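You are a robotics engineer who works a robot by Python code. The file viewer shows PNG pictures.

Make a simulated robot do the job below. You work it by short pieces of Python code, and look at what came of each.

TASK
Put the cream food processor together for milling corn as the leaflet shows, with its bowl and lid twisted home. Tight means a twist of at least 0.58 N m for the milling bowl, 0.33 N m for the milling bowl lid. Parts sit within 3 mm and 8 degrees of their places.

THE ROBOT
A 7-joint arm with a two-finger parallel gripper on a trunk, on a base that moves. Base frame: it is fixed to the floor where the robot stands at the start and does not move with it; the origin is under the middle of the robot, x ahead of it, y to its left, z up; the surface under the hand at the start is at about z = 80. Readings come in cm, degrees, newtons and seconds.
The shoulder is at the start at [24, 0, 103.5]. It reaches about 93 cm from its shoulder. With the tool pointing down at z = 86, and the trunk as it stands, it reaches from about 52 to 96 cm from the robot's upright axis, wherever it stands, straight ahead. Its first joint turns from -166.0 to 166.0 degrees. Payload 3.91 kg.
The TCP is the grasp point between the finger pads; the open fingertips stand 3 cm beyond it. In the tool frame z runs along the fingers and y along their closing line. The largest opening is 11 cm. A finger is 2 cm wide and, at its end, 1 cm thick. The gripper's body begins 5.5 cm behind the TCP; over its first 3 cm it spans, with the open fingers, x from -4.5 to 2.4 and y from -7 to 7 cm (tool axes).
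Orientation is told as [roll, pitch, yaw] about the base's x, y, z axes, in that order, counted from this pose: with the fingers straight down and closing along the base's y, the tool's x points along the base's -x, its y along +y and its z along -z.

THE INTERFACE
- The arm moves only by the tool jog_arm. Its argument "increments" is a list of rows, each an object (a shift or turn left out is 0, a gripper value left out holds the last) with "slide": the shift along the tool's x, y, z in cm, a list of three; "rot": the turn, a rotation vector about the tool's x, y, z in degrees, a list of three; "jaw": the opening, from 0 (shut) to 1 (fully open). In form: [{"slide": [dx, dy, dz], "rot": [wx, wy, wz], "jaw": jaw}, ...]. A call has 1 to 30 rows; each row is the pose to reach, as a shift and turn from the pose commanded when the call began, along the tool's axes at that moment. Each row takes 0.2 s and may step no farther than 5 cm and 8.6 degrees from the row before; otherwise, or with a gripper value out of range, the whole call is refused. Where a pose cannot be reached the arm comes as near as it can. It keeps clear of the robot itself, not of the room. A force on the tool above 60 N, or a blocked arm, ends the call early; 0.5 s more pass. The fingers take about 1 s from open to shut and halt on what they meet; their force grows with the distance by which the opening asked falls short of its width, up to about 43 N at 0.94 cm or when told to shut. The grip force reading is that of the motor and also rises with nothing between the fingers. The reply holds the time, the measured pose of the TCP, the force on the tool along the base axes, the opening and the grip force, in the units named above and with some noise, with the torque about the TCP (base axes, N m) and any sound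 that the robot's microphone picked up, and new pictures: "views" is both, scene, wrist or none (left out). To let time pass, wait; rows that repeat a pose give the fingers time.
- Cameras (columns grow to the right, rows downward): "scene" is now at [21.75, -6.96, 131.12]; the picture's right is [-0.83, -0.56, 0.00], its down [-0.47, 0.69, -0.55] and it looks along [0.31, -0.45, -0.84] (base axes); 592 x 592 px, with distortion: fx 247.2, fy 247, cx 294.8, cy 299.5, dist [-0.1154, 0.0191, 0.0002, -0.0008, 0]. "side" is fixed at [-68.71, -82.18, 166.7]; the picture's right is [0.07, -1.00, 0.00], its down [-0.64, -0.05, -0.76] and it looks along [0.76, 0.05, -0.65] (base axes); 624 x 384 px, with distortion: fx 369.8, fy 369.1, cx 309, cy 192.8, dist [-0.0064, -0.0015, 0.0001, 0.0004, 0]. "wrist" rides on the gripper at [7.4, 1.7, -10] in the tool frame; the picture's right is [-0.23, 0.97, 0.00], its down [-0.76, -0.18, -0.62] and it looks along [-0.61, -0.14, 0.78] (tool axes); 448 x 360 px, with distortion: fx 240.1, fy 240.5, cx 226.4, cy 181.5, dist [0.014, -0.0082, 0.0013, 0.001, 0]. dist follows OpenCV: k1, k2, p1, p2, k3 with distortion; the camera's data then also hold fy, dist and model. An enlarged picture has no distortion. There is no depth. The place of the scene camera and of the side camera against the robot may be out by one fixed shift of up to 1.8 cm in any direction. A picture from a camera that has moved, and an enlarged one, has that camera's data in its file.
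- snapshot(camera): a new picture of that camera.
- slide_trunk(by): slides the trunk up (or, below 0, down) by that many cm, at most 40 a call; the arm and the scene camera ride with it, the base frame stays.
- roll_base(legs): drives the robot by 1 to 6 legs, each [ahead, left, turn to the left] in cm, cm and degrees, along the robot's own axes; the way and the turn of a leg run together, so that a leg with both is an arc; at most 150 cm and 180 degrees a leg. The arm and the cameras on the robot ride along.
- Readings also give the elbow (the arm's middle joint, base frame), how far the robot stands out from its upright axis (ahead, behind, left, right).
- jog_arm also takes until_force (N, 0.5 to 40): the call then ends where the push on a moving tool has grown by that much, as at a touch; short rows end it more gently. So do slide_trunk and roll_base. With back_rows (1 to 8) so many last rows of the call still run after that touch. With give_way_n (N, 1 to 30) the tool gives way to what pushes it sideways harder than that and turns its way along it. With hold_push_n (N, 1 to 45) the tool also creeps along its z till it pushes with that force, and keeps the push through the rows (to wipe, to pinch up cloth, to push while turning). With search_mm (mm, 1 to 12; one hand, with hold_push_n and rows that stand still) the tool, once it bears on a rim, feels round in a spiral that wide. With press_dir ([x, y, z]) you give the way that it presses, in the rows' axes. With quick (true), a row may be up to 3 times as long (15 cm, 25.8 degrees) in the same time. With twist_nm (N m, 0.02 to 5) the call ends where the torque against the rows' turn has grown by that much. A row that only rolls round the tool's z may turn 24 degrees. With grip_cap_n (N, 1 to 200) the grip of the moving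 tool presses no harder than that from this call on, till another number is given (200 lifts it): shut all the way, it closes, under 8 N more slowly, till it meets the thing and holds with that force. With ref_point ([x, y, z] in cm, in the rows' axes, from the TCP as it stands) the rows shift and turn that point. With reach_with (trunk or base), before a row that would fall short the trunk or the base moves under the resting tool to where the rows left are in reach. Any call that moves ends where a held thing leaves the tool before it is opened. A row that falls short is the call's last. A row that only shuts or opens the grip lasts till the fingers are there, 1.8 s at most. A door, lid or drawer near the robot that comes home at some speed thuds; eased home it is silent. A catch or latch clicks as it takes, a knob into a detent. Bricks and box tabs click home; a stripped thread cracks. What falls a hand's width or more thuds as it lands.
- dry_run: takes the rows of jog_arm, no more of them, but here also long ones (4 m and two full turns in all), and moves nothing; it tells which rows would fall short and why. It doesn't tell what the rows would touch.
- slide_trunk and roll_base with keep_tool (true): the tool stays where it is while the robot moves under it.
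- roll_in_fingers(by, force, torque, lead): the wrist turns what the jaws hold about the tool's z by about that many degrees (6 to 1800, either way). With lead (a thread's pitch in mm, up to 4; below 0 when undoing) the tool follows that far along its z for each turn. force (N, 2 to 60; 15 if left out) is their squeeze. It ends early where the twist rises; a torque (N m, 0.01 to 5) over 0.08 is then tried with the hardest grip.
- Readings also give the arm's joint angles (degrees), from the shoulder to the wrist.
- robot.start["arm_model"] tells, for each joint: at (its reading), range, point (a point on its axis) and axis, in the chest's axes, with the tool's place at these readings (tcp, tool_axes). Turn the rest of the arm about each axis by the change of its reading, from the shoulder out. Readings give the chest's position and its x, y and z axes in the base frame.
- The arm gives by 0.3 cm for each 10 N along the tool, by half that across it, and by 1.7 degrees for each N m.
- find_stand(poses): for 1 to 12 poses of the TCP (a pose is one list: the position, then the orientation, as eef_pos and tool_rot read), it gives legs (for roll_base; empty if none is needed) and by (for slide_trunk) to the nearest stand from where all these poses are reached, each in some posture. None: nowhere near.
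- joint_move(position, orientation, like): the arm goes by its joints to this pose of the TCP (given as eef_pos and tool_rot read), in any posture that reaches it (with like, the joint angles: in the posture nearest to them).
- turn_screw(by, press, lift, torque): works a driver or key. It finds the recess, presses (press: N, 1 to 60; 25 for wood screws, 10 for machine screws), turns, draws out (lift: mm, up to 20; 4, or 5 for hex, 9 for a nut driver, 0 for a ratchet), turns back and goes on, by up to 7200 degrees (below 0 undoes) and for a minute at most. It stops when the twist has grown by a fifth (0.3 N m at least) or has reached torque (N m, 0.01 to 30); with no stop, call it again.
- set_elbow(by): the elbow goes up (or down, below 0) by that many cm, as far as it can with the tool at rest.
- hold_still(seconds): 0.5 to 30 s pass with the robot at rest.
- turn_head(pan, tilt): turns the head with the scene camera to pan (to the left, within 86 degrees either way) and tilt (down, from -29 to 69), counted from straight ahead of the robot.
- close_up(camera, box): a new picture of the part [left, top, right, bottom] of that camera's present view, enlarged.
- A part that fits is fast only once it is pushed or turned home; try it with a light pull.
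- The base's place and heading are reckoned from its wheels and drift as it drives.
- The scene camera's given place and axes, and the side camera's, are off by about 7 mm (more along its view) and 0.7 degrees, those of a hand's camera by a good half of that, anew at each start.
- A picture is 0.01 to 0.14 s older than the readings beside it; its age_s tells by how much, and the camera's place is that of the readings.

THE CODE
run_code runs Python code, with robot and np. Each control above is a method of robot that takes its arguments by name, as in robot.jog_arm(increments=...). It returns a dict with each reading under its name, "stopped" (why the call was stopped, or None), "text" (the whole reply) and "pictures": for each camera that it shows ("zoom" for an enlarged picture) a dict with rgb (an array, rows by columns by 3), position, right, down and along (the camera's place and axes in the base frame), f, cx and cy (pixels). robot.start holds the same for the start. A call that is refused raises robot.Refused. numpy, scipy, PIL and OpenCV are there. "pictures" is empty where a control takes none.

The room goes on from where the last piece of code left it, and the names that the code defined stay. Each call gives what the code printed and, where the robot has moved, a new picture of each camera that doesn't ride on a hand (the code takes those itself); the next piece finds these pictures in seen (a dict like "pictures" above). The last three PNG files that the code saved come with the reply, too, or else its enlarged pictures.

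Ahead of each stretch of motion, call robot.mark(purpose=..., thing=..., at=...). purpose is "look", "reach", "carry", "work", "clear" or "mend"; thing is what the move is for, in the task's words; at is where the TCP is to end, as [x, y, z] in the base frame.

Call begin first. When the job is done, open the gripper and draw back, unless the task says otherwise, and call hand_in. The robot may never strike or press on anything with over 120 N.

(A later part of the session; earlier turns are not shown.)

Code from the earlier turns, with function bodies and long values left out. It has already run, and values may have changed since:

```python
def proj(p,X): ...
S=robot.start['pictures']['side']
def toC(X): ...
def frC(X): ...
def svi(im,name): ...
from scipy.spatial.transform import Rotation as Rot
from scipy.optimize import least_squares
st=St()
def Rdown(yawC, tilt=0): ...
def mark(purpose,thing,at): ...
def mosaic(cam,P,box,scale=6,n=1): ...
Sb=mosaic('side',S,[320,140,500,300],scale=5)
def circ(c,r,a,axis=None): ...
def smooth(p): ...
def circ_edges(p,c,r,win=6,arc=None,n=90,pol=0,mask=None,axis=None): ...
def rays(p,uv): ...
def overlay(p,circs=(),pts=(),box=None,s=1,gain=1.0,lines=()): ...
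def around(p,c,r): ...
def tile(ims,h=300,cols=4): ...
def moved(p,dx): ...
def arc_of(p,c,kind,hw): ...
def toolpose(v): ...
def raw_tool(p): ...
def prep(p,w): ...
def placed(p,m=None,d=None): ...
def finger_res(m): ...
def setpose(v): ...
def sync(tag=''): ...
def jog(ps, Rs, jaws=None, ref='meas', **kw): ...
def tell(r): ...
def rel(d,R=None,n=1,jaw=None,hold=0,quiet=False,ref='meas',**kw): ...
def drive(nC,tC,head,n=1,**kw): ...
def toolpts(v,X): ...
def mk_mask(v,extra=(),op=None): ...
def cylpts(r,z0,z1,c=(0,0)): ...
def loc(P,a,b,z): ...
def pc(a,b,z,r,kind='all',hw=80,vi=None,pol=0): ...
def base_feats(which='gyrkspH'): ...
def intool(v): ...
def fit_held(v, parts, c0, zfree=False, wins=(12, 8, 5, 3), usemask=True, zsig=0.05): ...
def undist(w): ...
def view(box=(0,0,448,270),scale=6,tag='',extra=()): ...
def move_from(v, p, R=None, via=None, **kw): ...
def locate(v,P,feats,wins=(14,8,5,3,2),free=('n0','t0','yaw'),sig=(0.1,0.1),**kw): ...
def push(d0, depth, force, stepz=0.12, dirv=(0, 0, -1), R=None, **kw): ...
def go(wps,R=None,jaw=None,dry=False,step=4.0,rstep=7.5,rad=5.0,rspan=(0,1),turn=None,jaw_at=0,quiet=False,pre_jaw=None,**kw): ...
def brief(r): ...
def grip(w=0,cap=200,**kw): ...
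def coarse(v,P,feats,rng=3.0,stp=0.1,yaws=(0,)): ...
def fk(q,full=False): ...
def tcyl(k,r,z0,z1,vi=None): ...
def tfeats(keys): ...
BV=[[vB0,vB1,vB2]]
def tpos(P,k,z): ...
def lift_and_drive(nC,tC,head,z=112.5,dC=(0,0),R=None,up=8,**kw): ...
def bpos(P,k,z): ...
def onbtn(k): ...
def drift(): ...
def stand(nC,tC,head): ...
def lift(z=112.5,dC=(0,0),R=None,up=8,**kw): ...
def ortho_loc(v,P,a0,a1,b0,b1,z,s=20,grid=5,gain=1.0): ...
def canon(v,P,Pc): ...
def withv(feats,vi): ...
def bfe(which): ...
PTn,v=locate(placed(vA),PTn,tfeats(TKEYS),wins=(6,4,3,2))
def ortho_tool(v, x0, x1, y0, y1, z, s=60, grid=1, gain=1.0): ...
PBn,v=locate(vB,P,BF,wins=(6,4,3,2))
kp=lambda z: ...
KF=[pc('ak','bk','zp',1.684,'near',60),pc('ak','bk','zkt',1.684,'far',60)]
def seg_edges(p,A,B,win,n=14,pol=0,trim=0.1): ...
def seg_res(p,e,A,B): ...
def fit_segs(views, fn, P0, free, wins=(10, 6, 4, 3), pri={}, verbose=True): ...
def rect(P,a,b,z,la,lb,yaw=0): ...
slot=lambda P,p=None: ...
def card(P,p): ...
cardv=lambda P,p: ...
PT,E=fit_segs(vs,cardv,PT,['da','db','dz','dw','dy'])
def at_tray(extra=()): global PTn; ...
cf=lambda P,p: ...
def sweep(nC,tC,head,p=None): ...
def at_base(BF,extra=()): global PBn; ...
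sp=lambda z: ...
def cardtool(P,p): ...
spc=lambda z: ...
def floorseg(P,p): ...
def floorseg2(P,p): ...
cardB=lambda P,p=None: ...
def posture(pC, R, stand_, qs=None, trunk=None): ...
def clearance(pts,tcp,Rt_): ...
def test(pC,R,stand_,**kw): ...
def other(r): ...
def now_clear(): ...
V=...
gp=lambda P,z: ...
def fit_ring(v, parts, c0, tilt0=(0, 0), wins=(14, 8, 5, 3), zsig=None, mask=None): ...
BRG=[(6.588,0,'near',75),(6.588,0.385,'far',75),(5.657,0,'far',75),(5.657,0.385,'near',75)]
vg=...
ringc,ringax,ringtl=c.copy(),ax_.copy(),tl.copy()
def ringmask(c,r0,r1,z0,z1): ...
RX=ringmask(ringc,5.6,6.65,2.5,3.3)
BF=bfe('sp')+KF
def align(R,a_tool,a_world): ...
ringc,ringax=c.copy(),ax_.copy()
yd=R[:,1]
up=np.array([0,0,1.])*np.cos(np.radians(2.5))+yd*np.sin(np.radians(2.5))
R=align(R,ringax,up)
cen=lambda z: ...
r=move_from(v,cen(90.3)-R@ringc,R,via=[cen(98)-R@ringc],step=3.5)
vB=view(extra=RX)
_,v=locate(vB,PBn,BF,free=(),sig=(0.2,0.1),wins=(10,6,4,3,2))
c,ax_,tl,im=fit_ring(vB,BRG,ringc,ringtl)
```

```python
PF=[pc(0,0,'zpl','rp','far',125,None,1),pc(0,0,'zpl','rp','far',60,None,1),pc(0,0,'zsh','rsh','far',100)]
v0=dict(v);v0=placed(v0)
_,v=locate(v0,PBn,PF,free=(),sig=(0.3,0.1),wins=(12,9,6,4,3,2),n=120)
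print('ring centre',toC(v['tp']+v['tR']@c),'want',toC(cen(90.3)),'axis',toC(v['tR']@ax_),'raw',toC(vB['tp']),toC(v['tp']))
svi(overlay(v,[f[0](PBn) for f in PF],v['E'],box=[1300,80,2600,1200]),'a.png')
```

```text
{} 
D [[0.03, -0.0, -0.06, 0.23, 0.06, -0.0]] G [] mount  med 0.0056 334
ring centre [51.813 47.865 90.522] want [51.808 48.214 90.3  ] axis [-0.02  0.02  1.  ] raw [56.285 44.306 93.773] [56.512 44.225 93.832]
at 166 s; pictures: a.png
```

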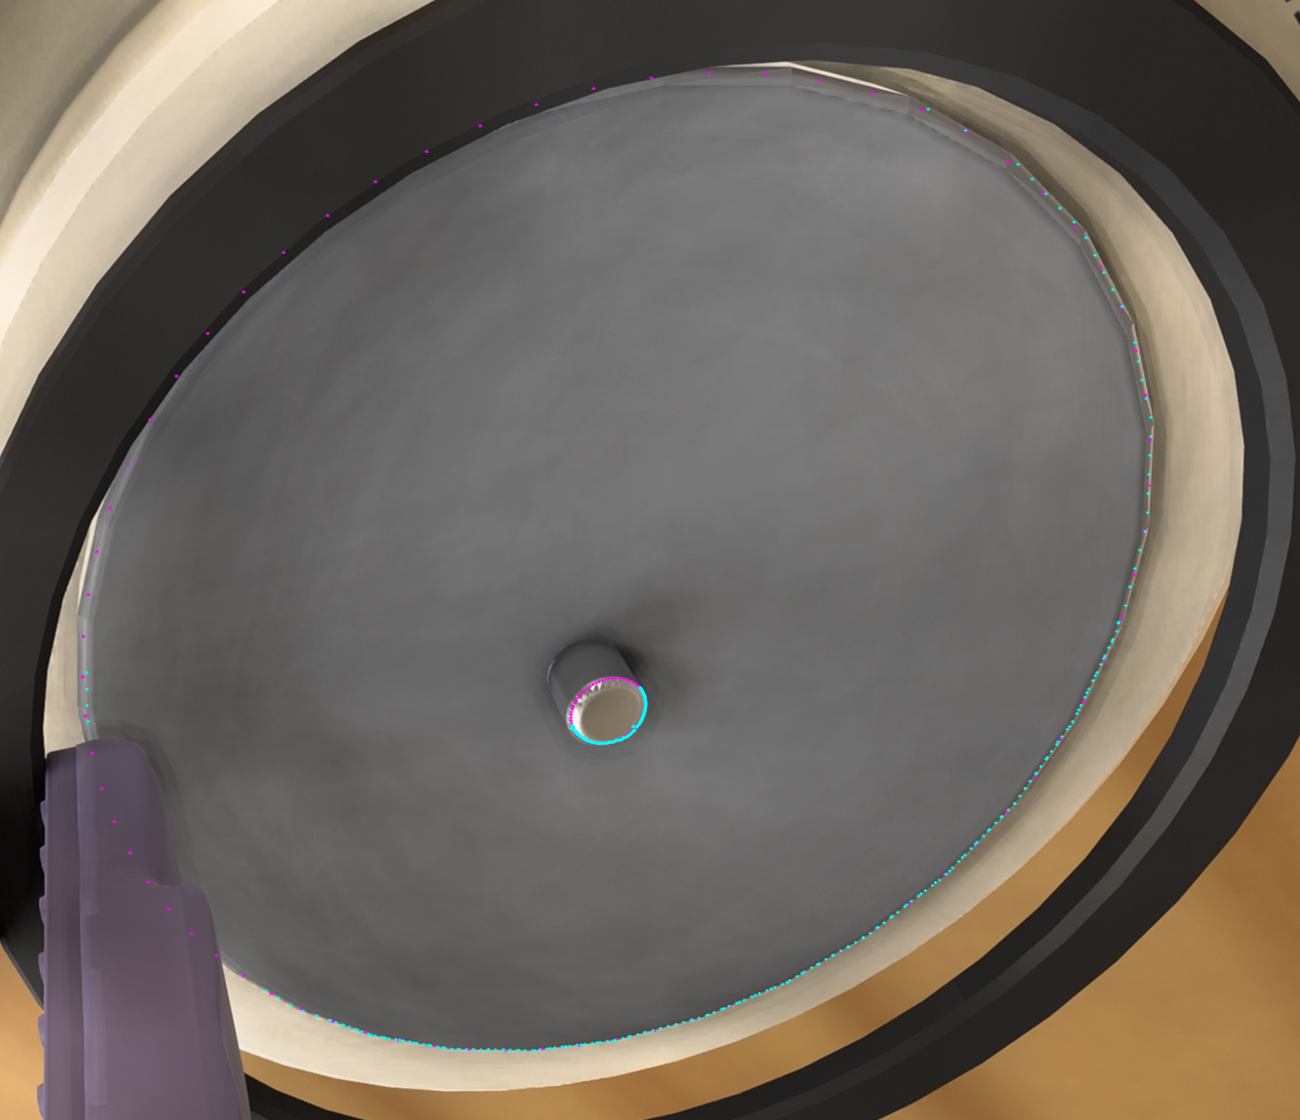

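```python
r=move_from(v,cen(89.25)-R@c,R,step=0.7)
vB=view(extra=RX);_,v=locate(vB,PBn,PF,free=(),sig=(0.3,0.1),wins=(14,9,6,4,3,2),n=120)
e=cen(89.15)-v['tR']@c-v['tp'];print('to go',toC(e),'axis',toC(v['tR']@ax_))
svi(overlay(v,[f[0](PBn) for f in PF],v['E'],box=[1200,0,2690,1350],s=0.8,gain=1.2),'a.png')
```

```text
t=167.2 posC [56.18 44.66 92.56] elb [ 19.  50. 118.] F_C [-0.6  0.  -1.5] M_C [ 0.03 -0.02  0.01] open 0.91 grip 27.9 q [-51, 96, 98, 100, 84, 78, 114] trunk 2.1
    cam-pose [56.066 44.877 92.601] [-3.55  -0.271 53.386] err [-0.72  -0.531  0.295] [0.33 0.59 0.21]
{} 
D [[0.1, -0.26, 0.07, 0.15, 0.16, -0.0]] G [] mount  med 0.0054 307
to go [ 0.127 -0.001 -0.073] axis [-0.039  0.03   0.999]
at 167 s; pictures: scene, side, a.png
```

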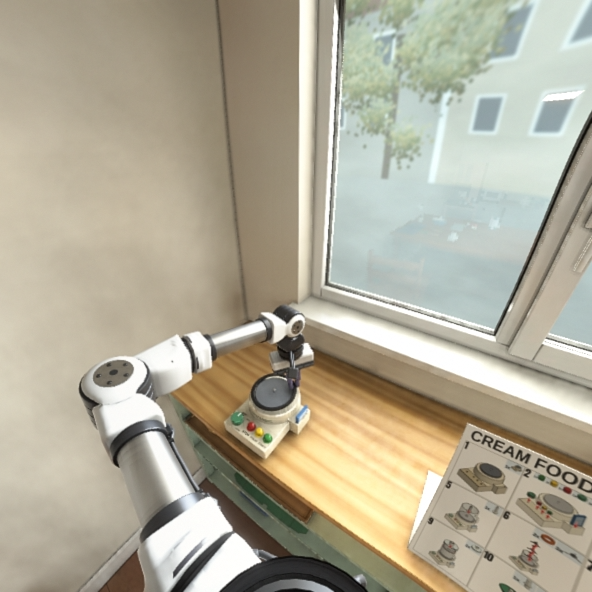

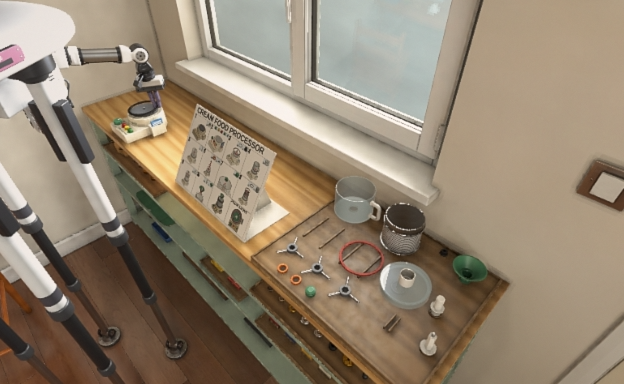

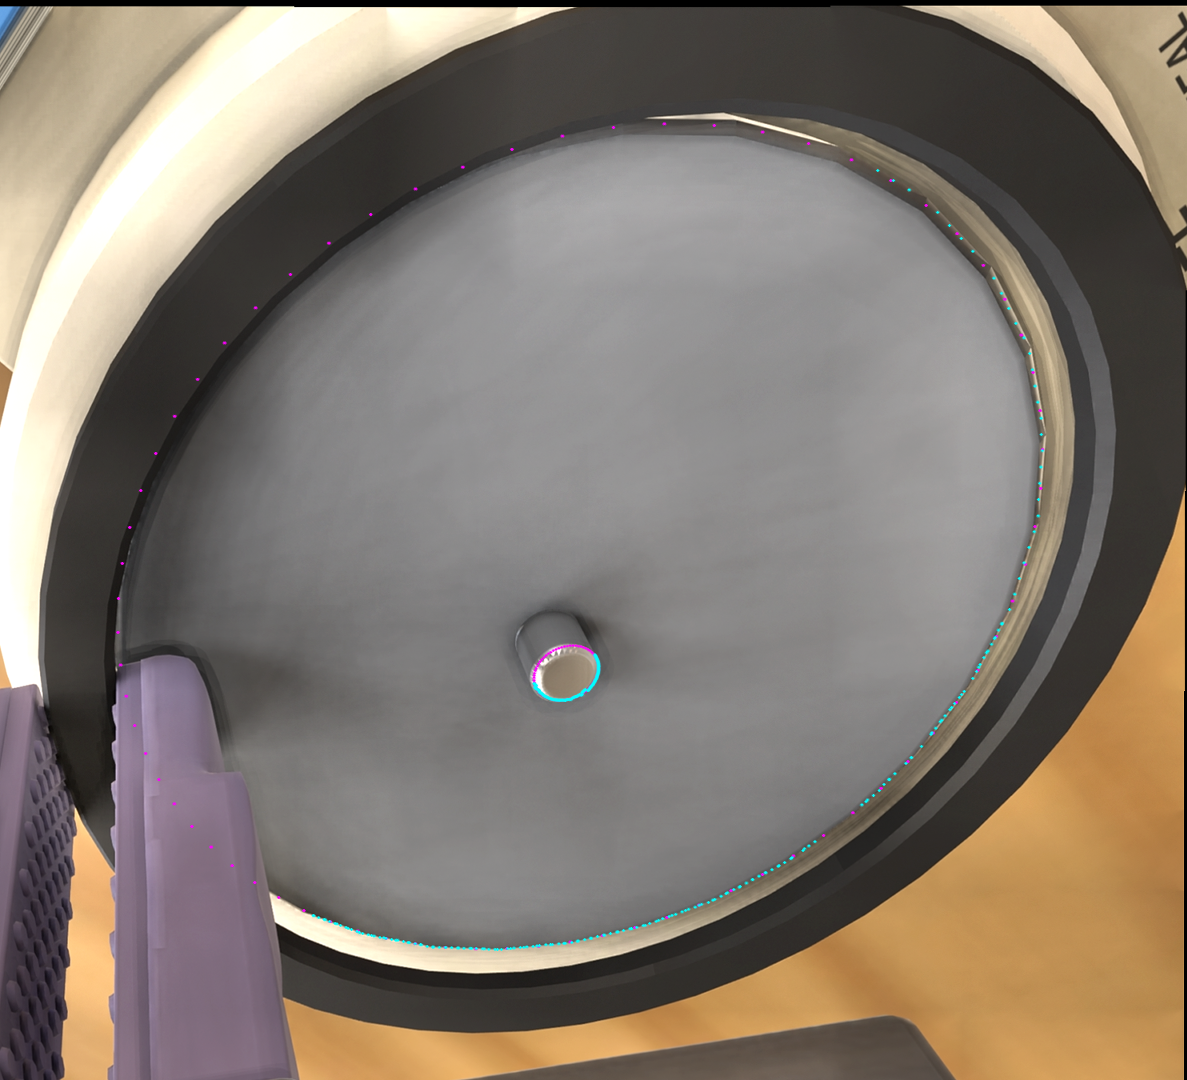

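```python
r=push(e*[1,1,0]+[0,0,-0.05],1.0,3,stepz=0.1)
vB=view(extra=RX);_,v=locate(vB,PBn,PF,free=(),sig=(0.3,0.1),wins=(14,9,6,4,3,2),n=120)
c2,ax2,tl2,im=fit_ring(vB,BRG,ringc,ringtl)
print('ring',toC(v['tp']+v['tR']@c2),'want',toC(cen(88.4)),'axis',toC(v['tR']@ax2),'tcp',toC(v['tp']))
svi(overlay(v,[f[0](PBn) for f in PF],v['E'],box=[1100,0,2690,1350],s=0.8,gain=1.2),'a.png')
```

```text
t=169.2 posC [56.34 44.82 92.06] elb [ 20.  50. 118.] F_C [-0.4 -1.5  0.8] M_C [-0.01  0.03  0.01] open 0.91 grip 27.1 q [-50, 96, 98, 100, 84, 78, 114] trunk 2.1
   STOP: stopped in row 8: the force on the tool changed by as much as was asked; the commanded pose now lies on the row's line, as far along as the tool got {}
    cam-pose [56.344 44.802 92.068] [-3.475 -0.274 53.35 ] err [0. 0. 0.] [0. 0. 0.]
{} 
D [[0.09, -0.19, 0.08, 0.0, 0.01, -0.0]] G [] mount  med 0.004 128
centre [-0.061  6.067  3.01 ] tilt [-1.21 -0.62] med 0.0058 [40, 56, 64, 54]
ring [51.876 48.297 88.775] want [51.808 48.214 88.4  ] axis [-0.028  0.029  0.999] tcp [56.542 44.729 92.146]
at 169 s; pictures: scene, side, a.png
```

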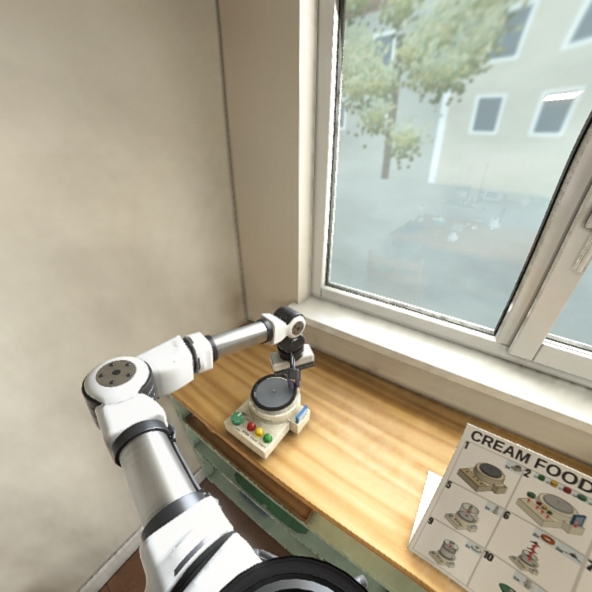

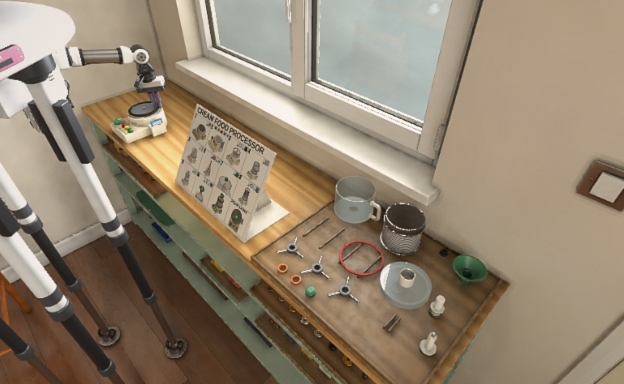

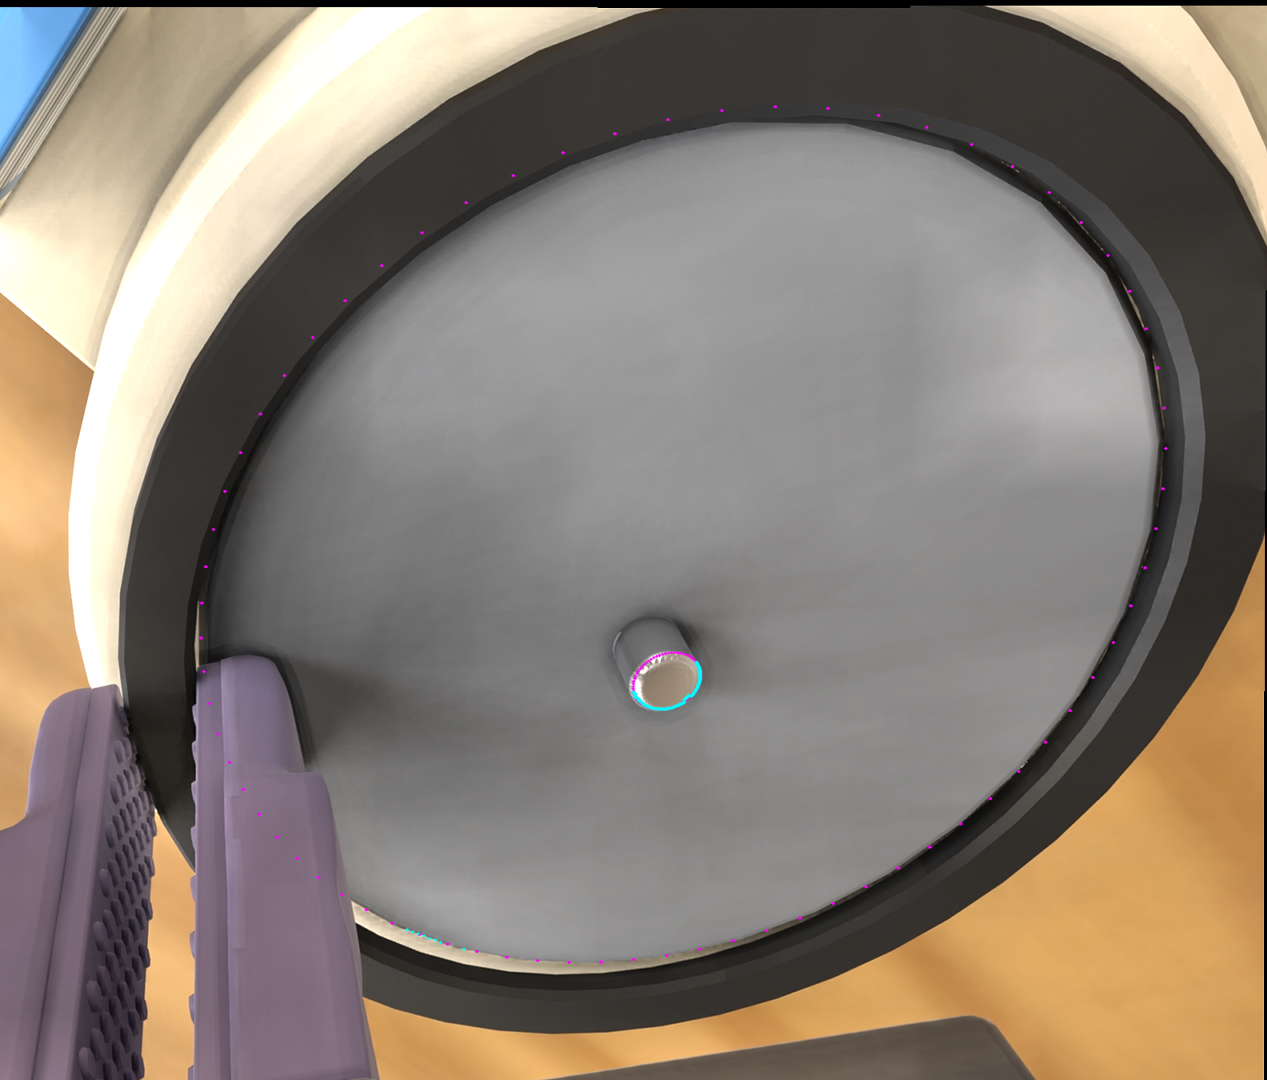

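```python
r=push(frC([-0.07,-0.11,0]),0.7,3.5,stepz=0.08)
vB=view(extra=RX);_,v=locate(vB,PBn,PF,free=(),sig=(0.15,0.1),wins=(14,9,6,4,3,2),n=120)
c2,ax2,tl2,im=fit_ring(vB,BRG,c2,tl2)
print('ring',toC(v['tp']+v['tR']@c2),'want',toC(cen(88.4)),'axis',toC(v['tR']@ax2),'tcp',toC(v['tp']))
svi(overlay(v,[f[0](PBn) for f in PF],v['E'],box=[1100,0,2690,1350],s=0.8,gain=1.2),'a.png')
```

```text
t=170.7 posC [56.32 44.81 92.06] elb [ 20.  49. 118.] F_C [-0.3  0.1 -0.7] M_C [-0.01  0.   -0.01] open 0.91 grip 26.6 q [-51, 96, 98, 100, 84, 78, 114] trunk 2.1
   STOP: stopped in row 5: the force on the tool changed by as much as was asked; the commanded pose now lies on the row's line, as far along as the tool got {}
    cam-pose [56.323 44.797 92.067] [-3.549 -0.32  53.362] err [0. 0. 0.] [0. 0. 0.]
{} 
D [[0.09, -0.19, 0.08, -0.0, 0.0, -0.0]] G [] mount  med 0.0041 120
centre [-0.054  6.065  3.012] tilt [-1.23 -0.63] med 0.0057 [41, 56, 65, 51]
ring [51.855 48.284 88.762] want [51.808 48.214 88.4  ] axis [-0.029  0.029  0.999] tcp [56.519 44.724 92.144]
at 171 s; pictures: scene, side, a.png
```

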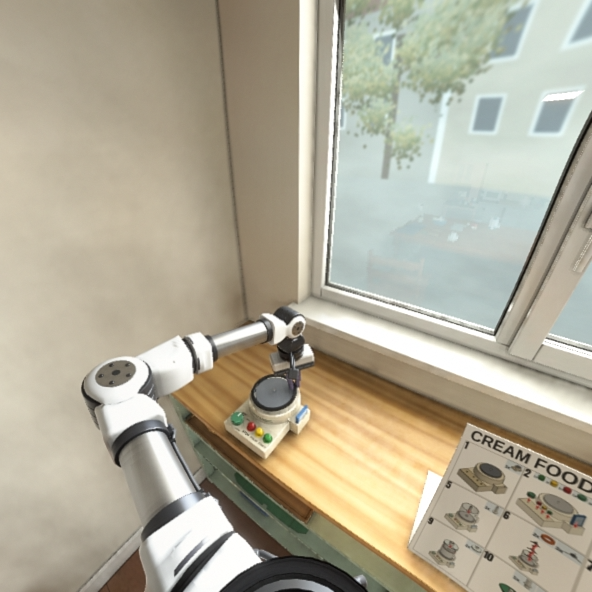

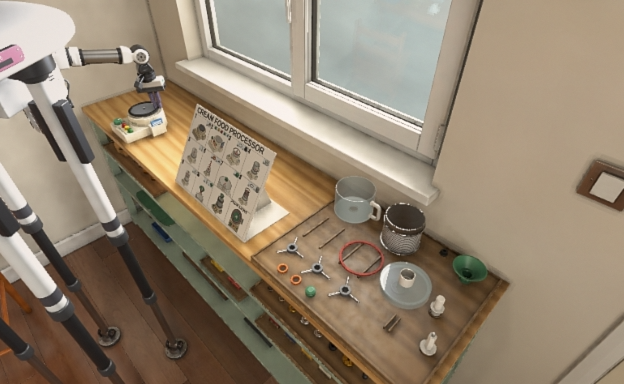

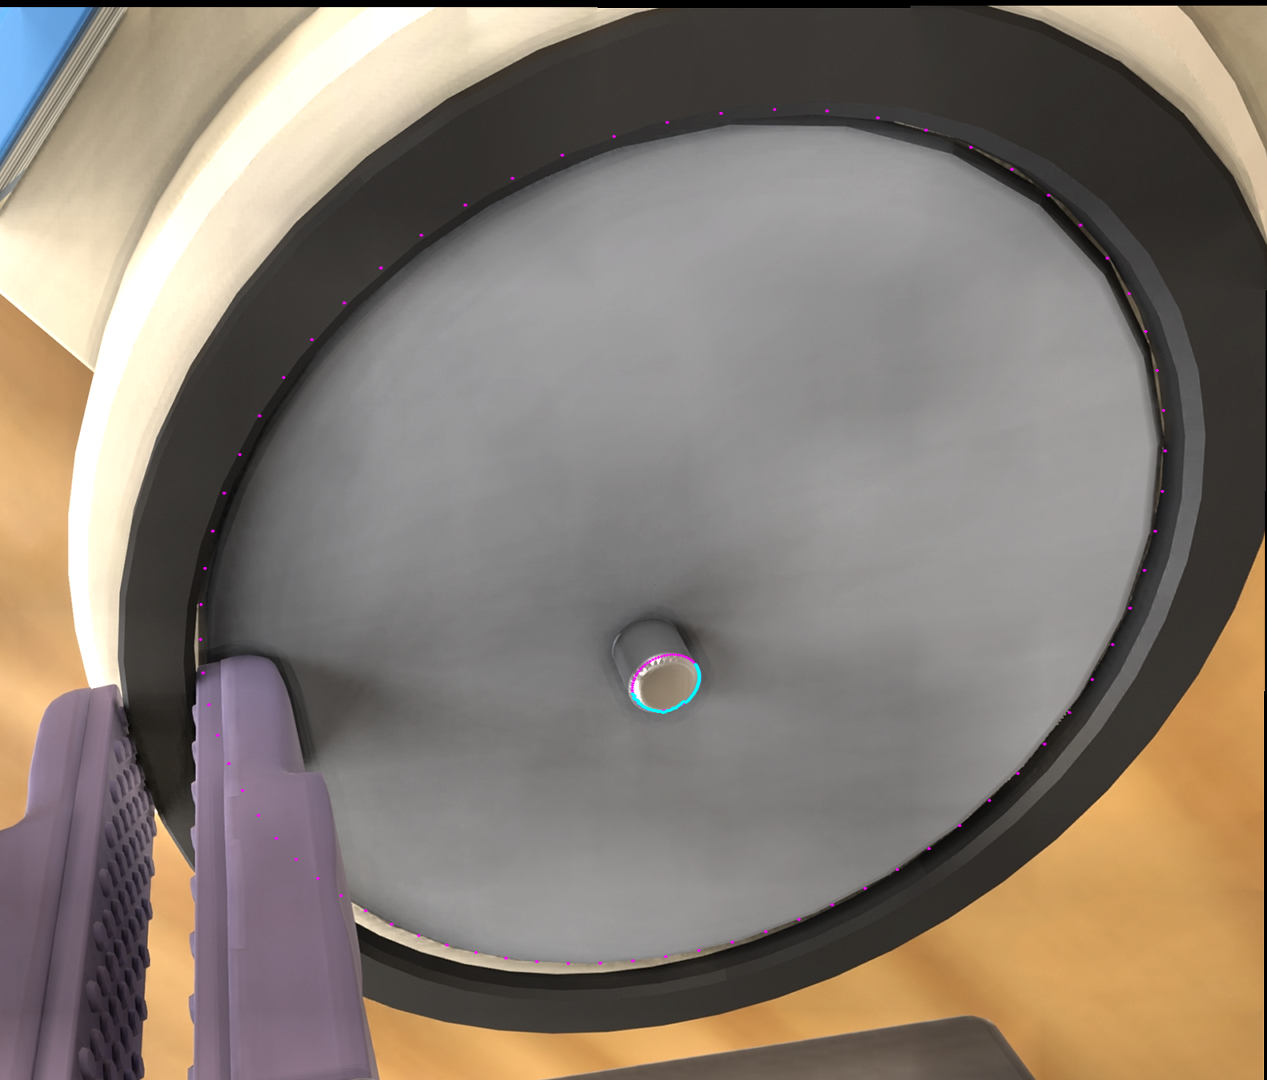

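```python
r=rel([-0.06,-0.09,0.08],n=2,ref='cmd')
vB=view(extra=RX);_,v=locate(vB,PBn,PF,free=(),sig=(0.15,0.1),wins=(14,9,6,4,3,2),n=120)
c2,ax2,tl2,im=fit_ring(vB,BRG,c2,tl2)
print('ring',toC(v['tp']+v['tR']@c2),'want',toC(cen(88.4)),'axis',toC(v['tR']@ax2),'tcp',toC(v['tp']))
svi(overlay(v,[f[0](PBn) for f in PF],v['E'],box=[1100,0,2690,1350],s=0.8,gain=1.2),'a.png')
```

```text
t=171.2 posC [56.34 44.51 92.19] elb [ 20.  49. 118.] F_C [-0.2  0.1  0.6] M_C [-0.02  0.01 -0.02] open 0.91 grip 27.3 q [-51, 96, 98, 100, 84, 78, 114] trunk 2.1
    cam-pose [56.326 44.653 92.278] [-3.602 -0.231 53.305] err [ 0.063 -0.054  0.131] [-0.07  0.08 -0.06]
{} 
D [[0.05, -0.15, 0.01, -0.0, 0.0, -0.0]] G [] mount  med 0.0042 120
centre [-0.055  6.065  3.008] tilt [-1.28 -0.65] med 0.0058 [41, 56, 56, 56]
ring [51.809 48.078 88.874] want [51.808 48.214 88.4  ] axis [-0.028  0.03   0.999] tcp [56.47  44.518 92.257]
at 171 s; pictures: scene, side, a.png
```

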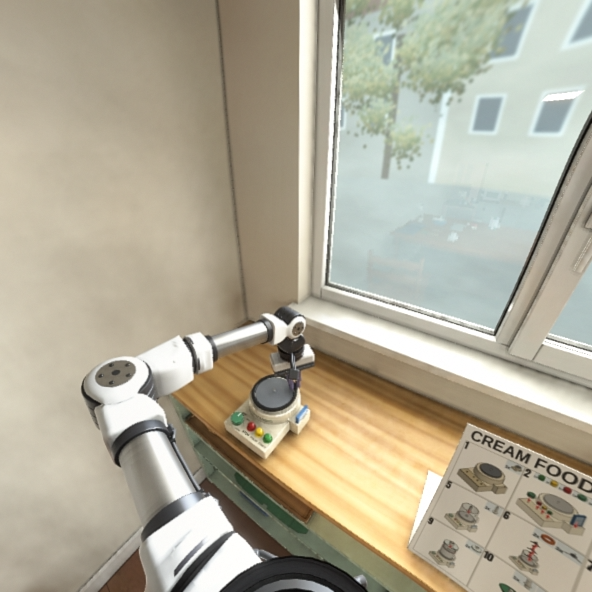

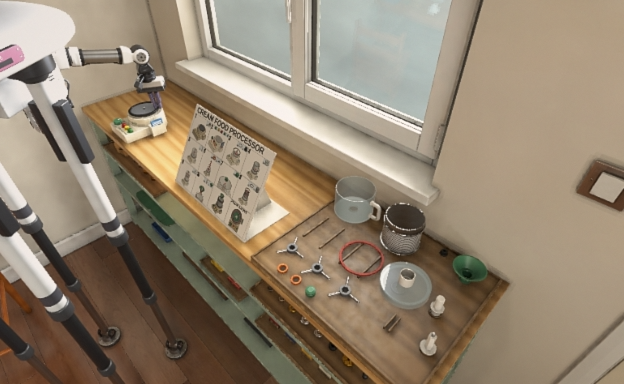

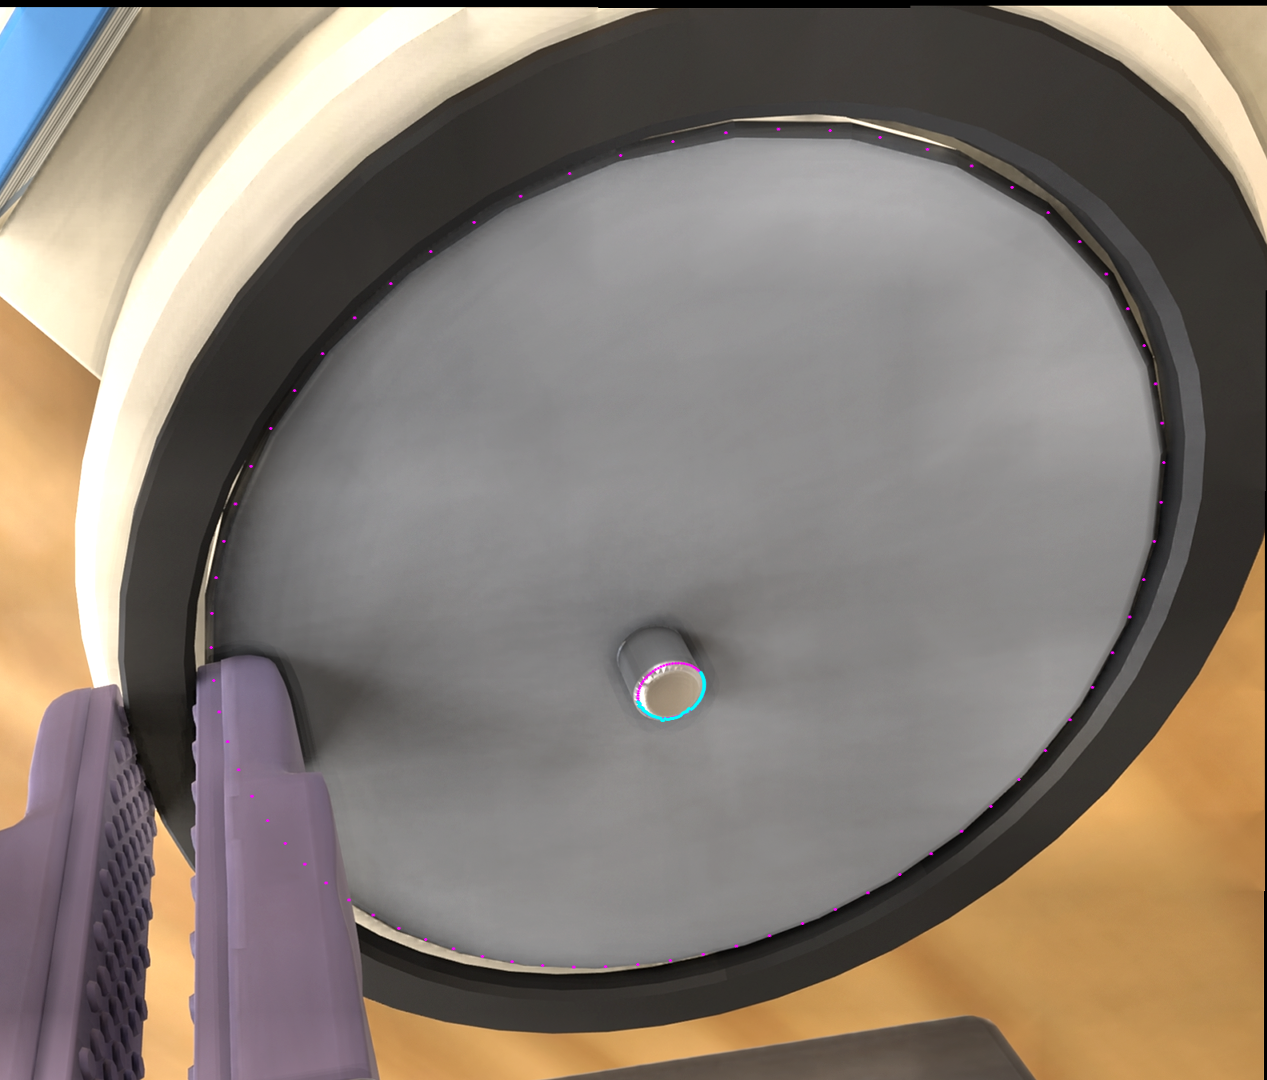

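```python
st.p,st.R=st.cp.copy(),st.cR.copy();p=st.cp+frC([0,0.11,-0.03])
r=jog([p,p],[st.cR]*2,[None,1.8/11],ref='cmd');tell(r)
vB=view();_,v=locate(vB,PBn,[PF[0],PF[2]],free=(),sig=(0.15,0.1),wins=(9,6,4,3,2),n=120)
c2=(cen(87.92)-v['tp'])@v['tR'];up_t=np.array([0,0,1.])@v['tR']*[1,-1,-1];tl0=np.degrees([-up_t[1],up_t[0]])
c3,ax3,tl3,im=fit_ring(vB,[BRG[0],BRG[1]],c2,tl0,wins=(20,12,6,3))
print('ring',toC(v['tp']+v['tR']@c3),'want',toC(cen(87.92)),'axis',toC(v['tR']@ax3))
svi(overlay(v,[(cen(87.92),6.59),(cen(88.3),6.59)],box=[1100,0,2690,1350],s=0.8,gain=1.2),'a.png')
Hc=robot.snapshot(camera='scene')['pictures']['scene'];Zh=mosaic('scene',Hc,[225,360,325,440]);Zs=mosaic('side',S,[105,85,180,150])
svi(tile([Zh['rgb'],Zs['rgb']],600),'b.png')
```

```text
t=172.1 posC [56.34 44.73 92.17] elb [ 20.  50. 118.] F_C [-0.3  0.5  1. ] M_C [-0.01 -0.01 -0.01] open 1.83 grip 0.0 q [-51, 96, 98, 100, 84, 78, 114] trunk 2.1
    cam-pose [56.258 44.756 92.095] [-3.491 -0.241 53.332] err [-0.005 -0.061 -0.023] [ 0.04  0.09 -0.03]
{} 
D [[0.08, -0.18, 0.13, -0.04, 0.02, -0.0]] G [] mount  med 0.0107 134
centre [0.012 6.114 3.835] tilt [-3.62 -0.27] med 0.0047 [42, 58]
ring [51.767 48.175 88.051] want [51.808 48.214 87.92 ] axis [ 0.002 -0.     1.   ]
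at 172 s; pictures: scene, side, a.png, b.png
```

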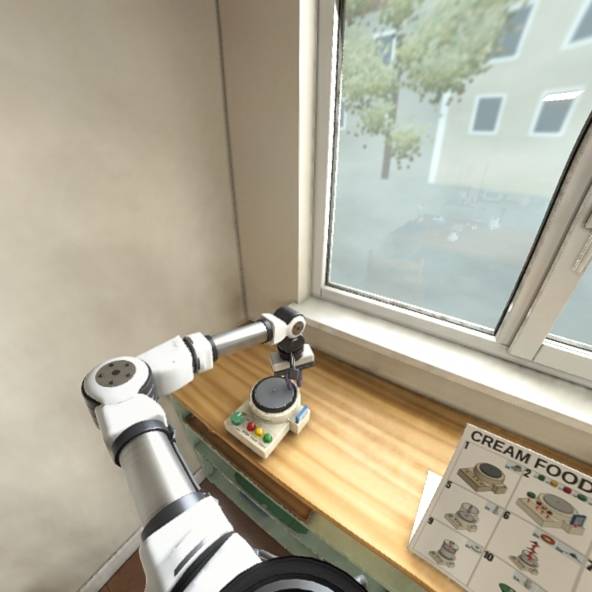

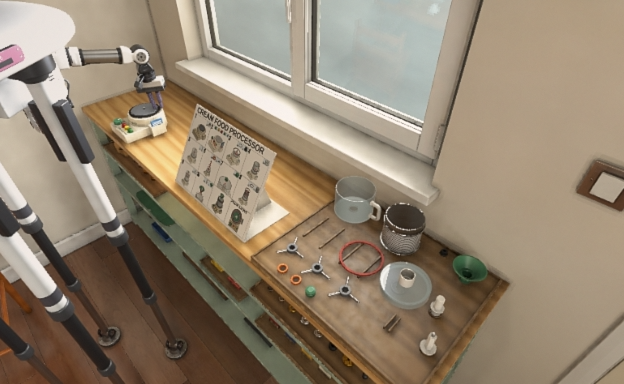

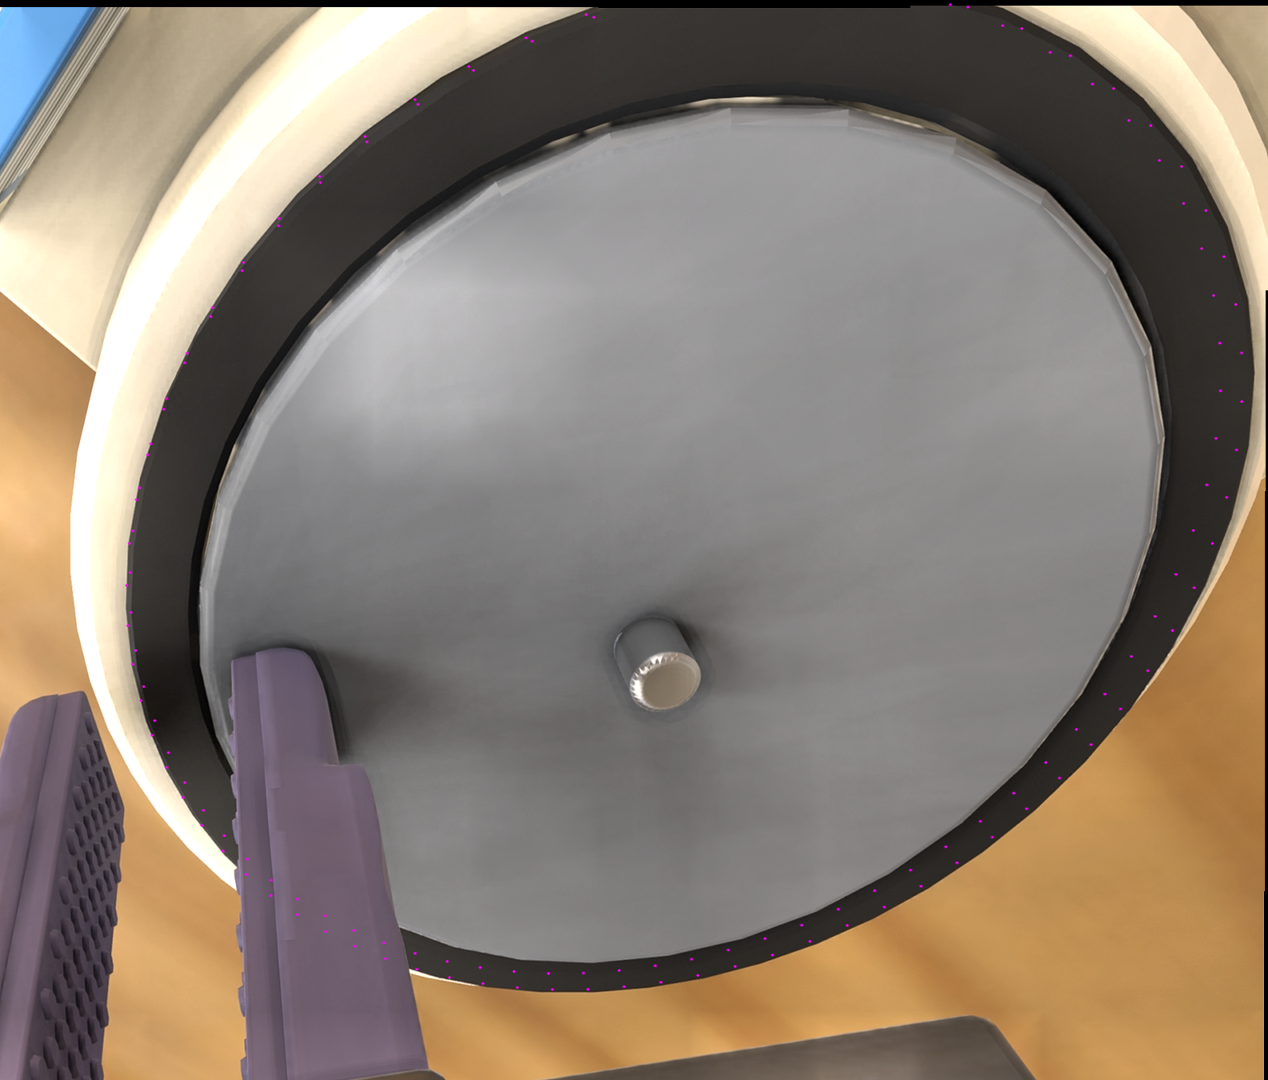

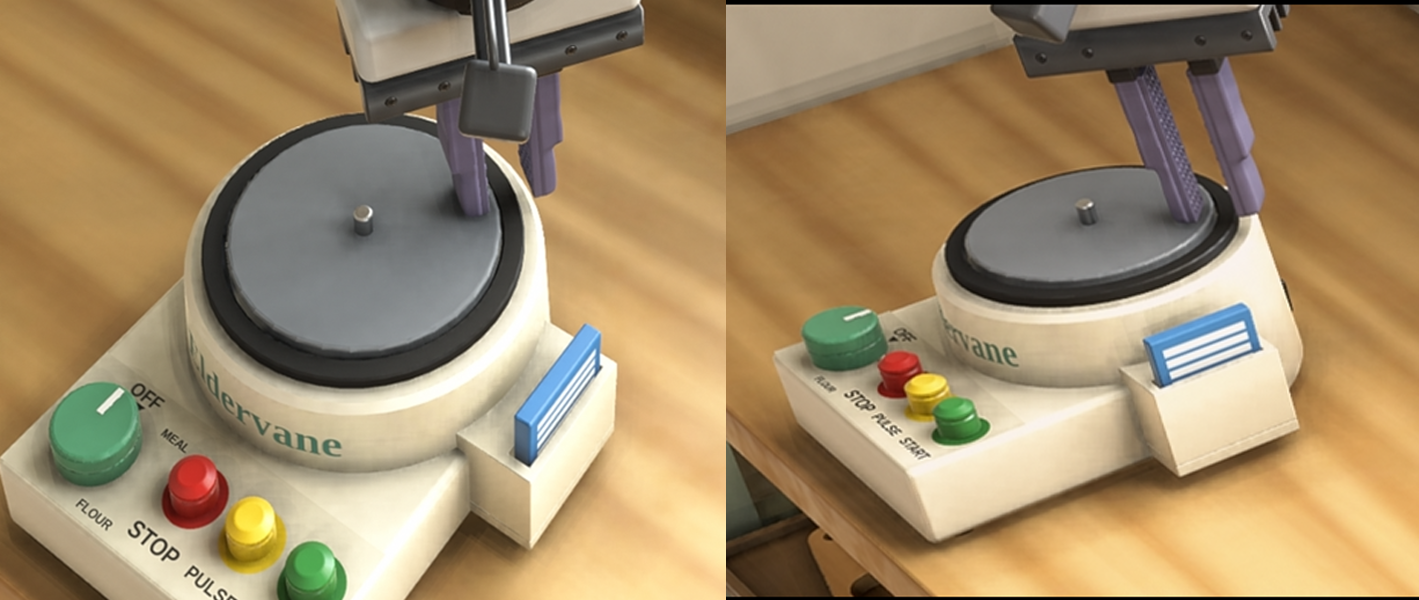

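```python
VR=V  # views in the tray's own frame
for i,vv in enumerate(VR): print(i,toC(vv['position']).round(1))
svi(tile([ortho_loc(VR[i],PT,25,34,-16,-8,80.9,s=60,grid=1,gain=1.8) for i in (0,2,3,5)],540,4),'a.png')
svi(tile([overlay(VR[i],box=around(VR[i],loc(PT,28.3,-11.6,82),2.5),s=4,gain=2.2) for i in (0,2,5)]+[overlay(Sb,box=[570,520,670,610],s=5,gain=2)],450,4),'b.png')
```

```text
0 [ 40.  -85.9 114.3]
1 [ 51.1 -90.8 106. ]
2 [ 38.2 -79.2 123. ]
3 [ 41.5 -72.4 122.2]
4 [ 39.9 -70.6 122.2]
5 [ 55.3 -59.8 122.5]
6 [ 55.5 -57.1 102. ]
at 172 s; pictures: a.png, b.png
```

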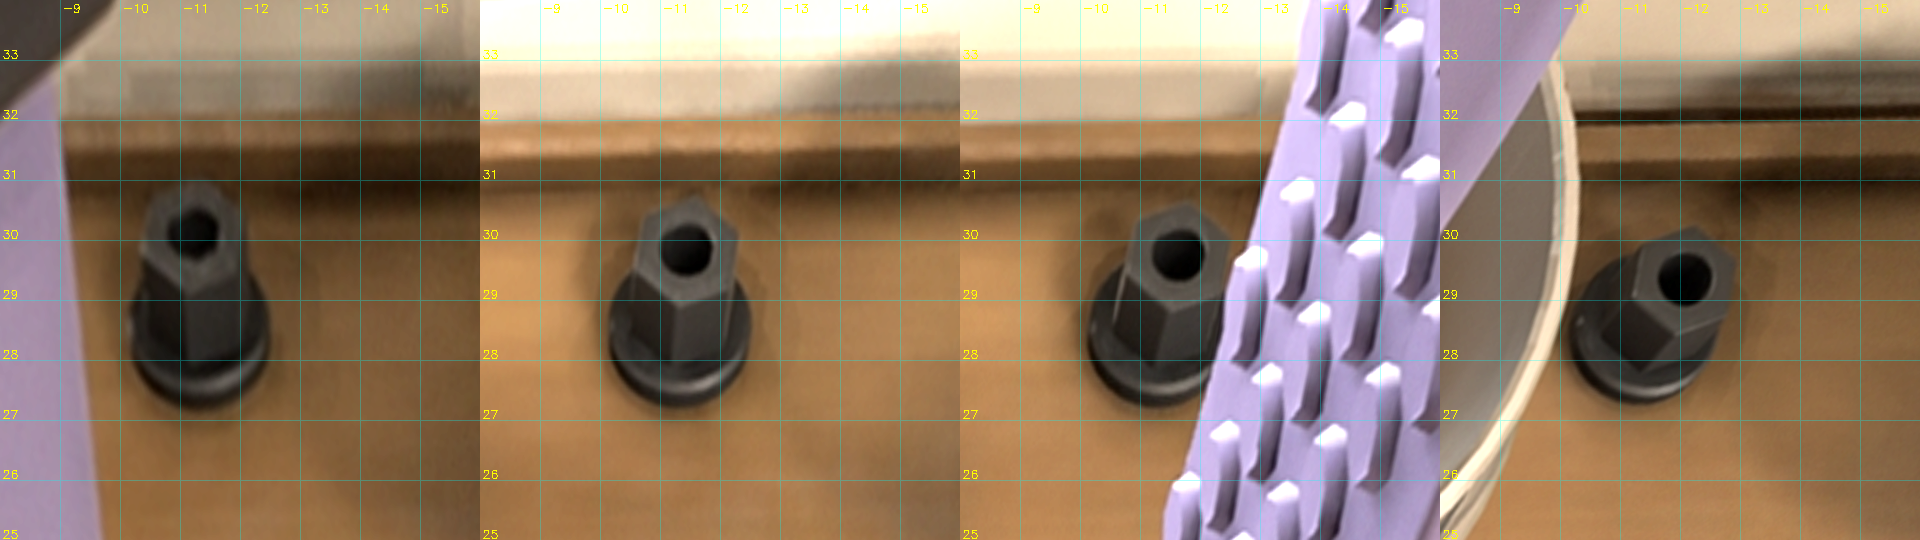

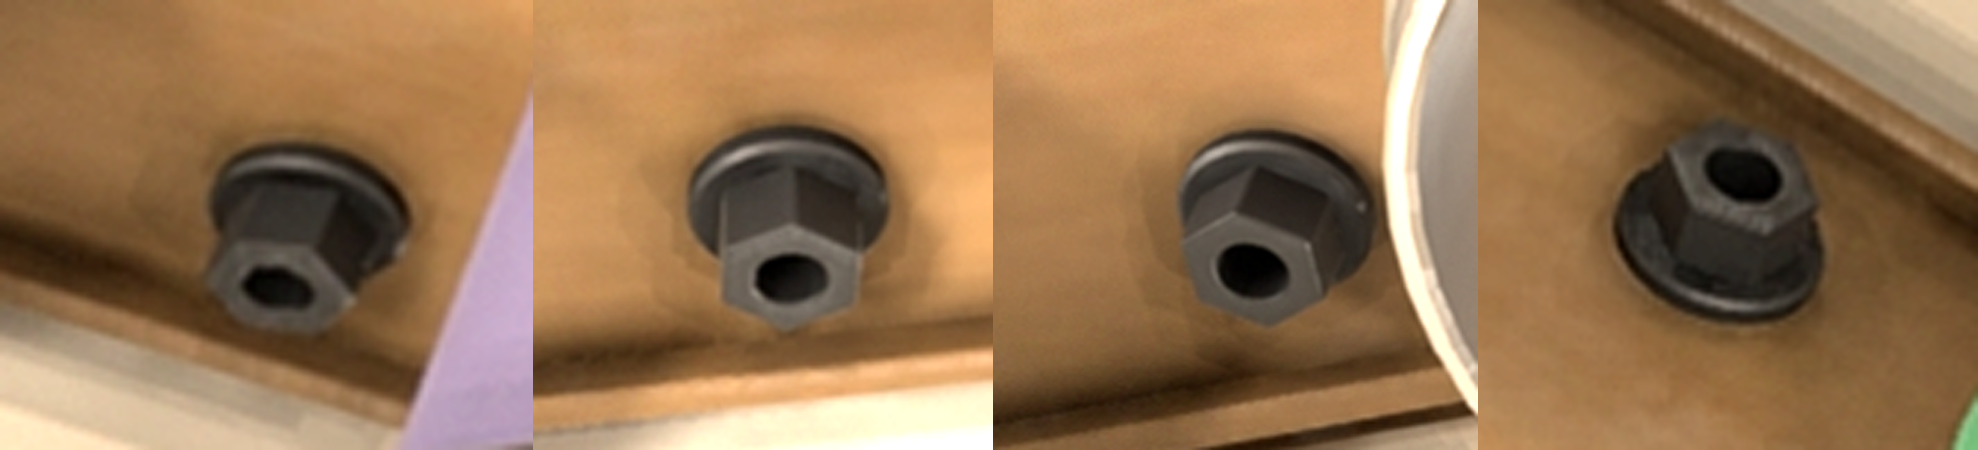

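```python
Hc=robot.snapshot(camera='scene')['pictures']['scene'];Zh=mosaic('scene',Hc,[245,295,335,400]);Zs=mosaic('side',S,[105,35,190,125])
def boxl(x0,x1,y0,y1,z0,z1):
    c=np.array([[x,y,z] for x in(x0,x1) for y in(y0,y1) for z in(z0,z1)]);return [c[[i,j]] for i in range(8) for j in range(i+1,8) if (np.abs(c[i]-c[j])>1e-9).sum()==1]
Ls=[l@st.R.T+st.p for l in boxl(-4.5,2.4,-7,7,-8.5,-5.5)]
svi(tile([overlay(Zh,lines=Ls),overlay(Zs,lines=Ls)],800),'a.png')
svi(tile([overlay(VR[5],box=[330,700,1450,1300]),overlay(VR[4],box=[400,850,1900,1500])],600,1),'b.png')
svi(overlay(VR[1],box=[0,950,900,1620],s=1.2,gain=1.4),'c.png')
```

```text
at 172 s; pictures: a.png, b.png, c.png
```

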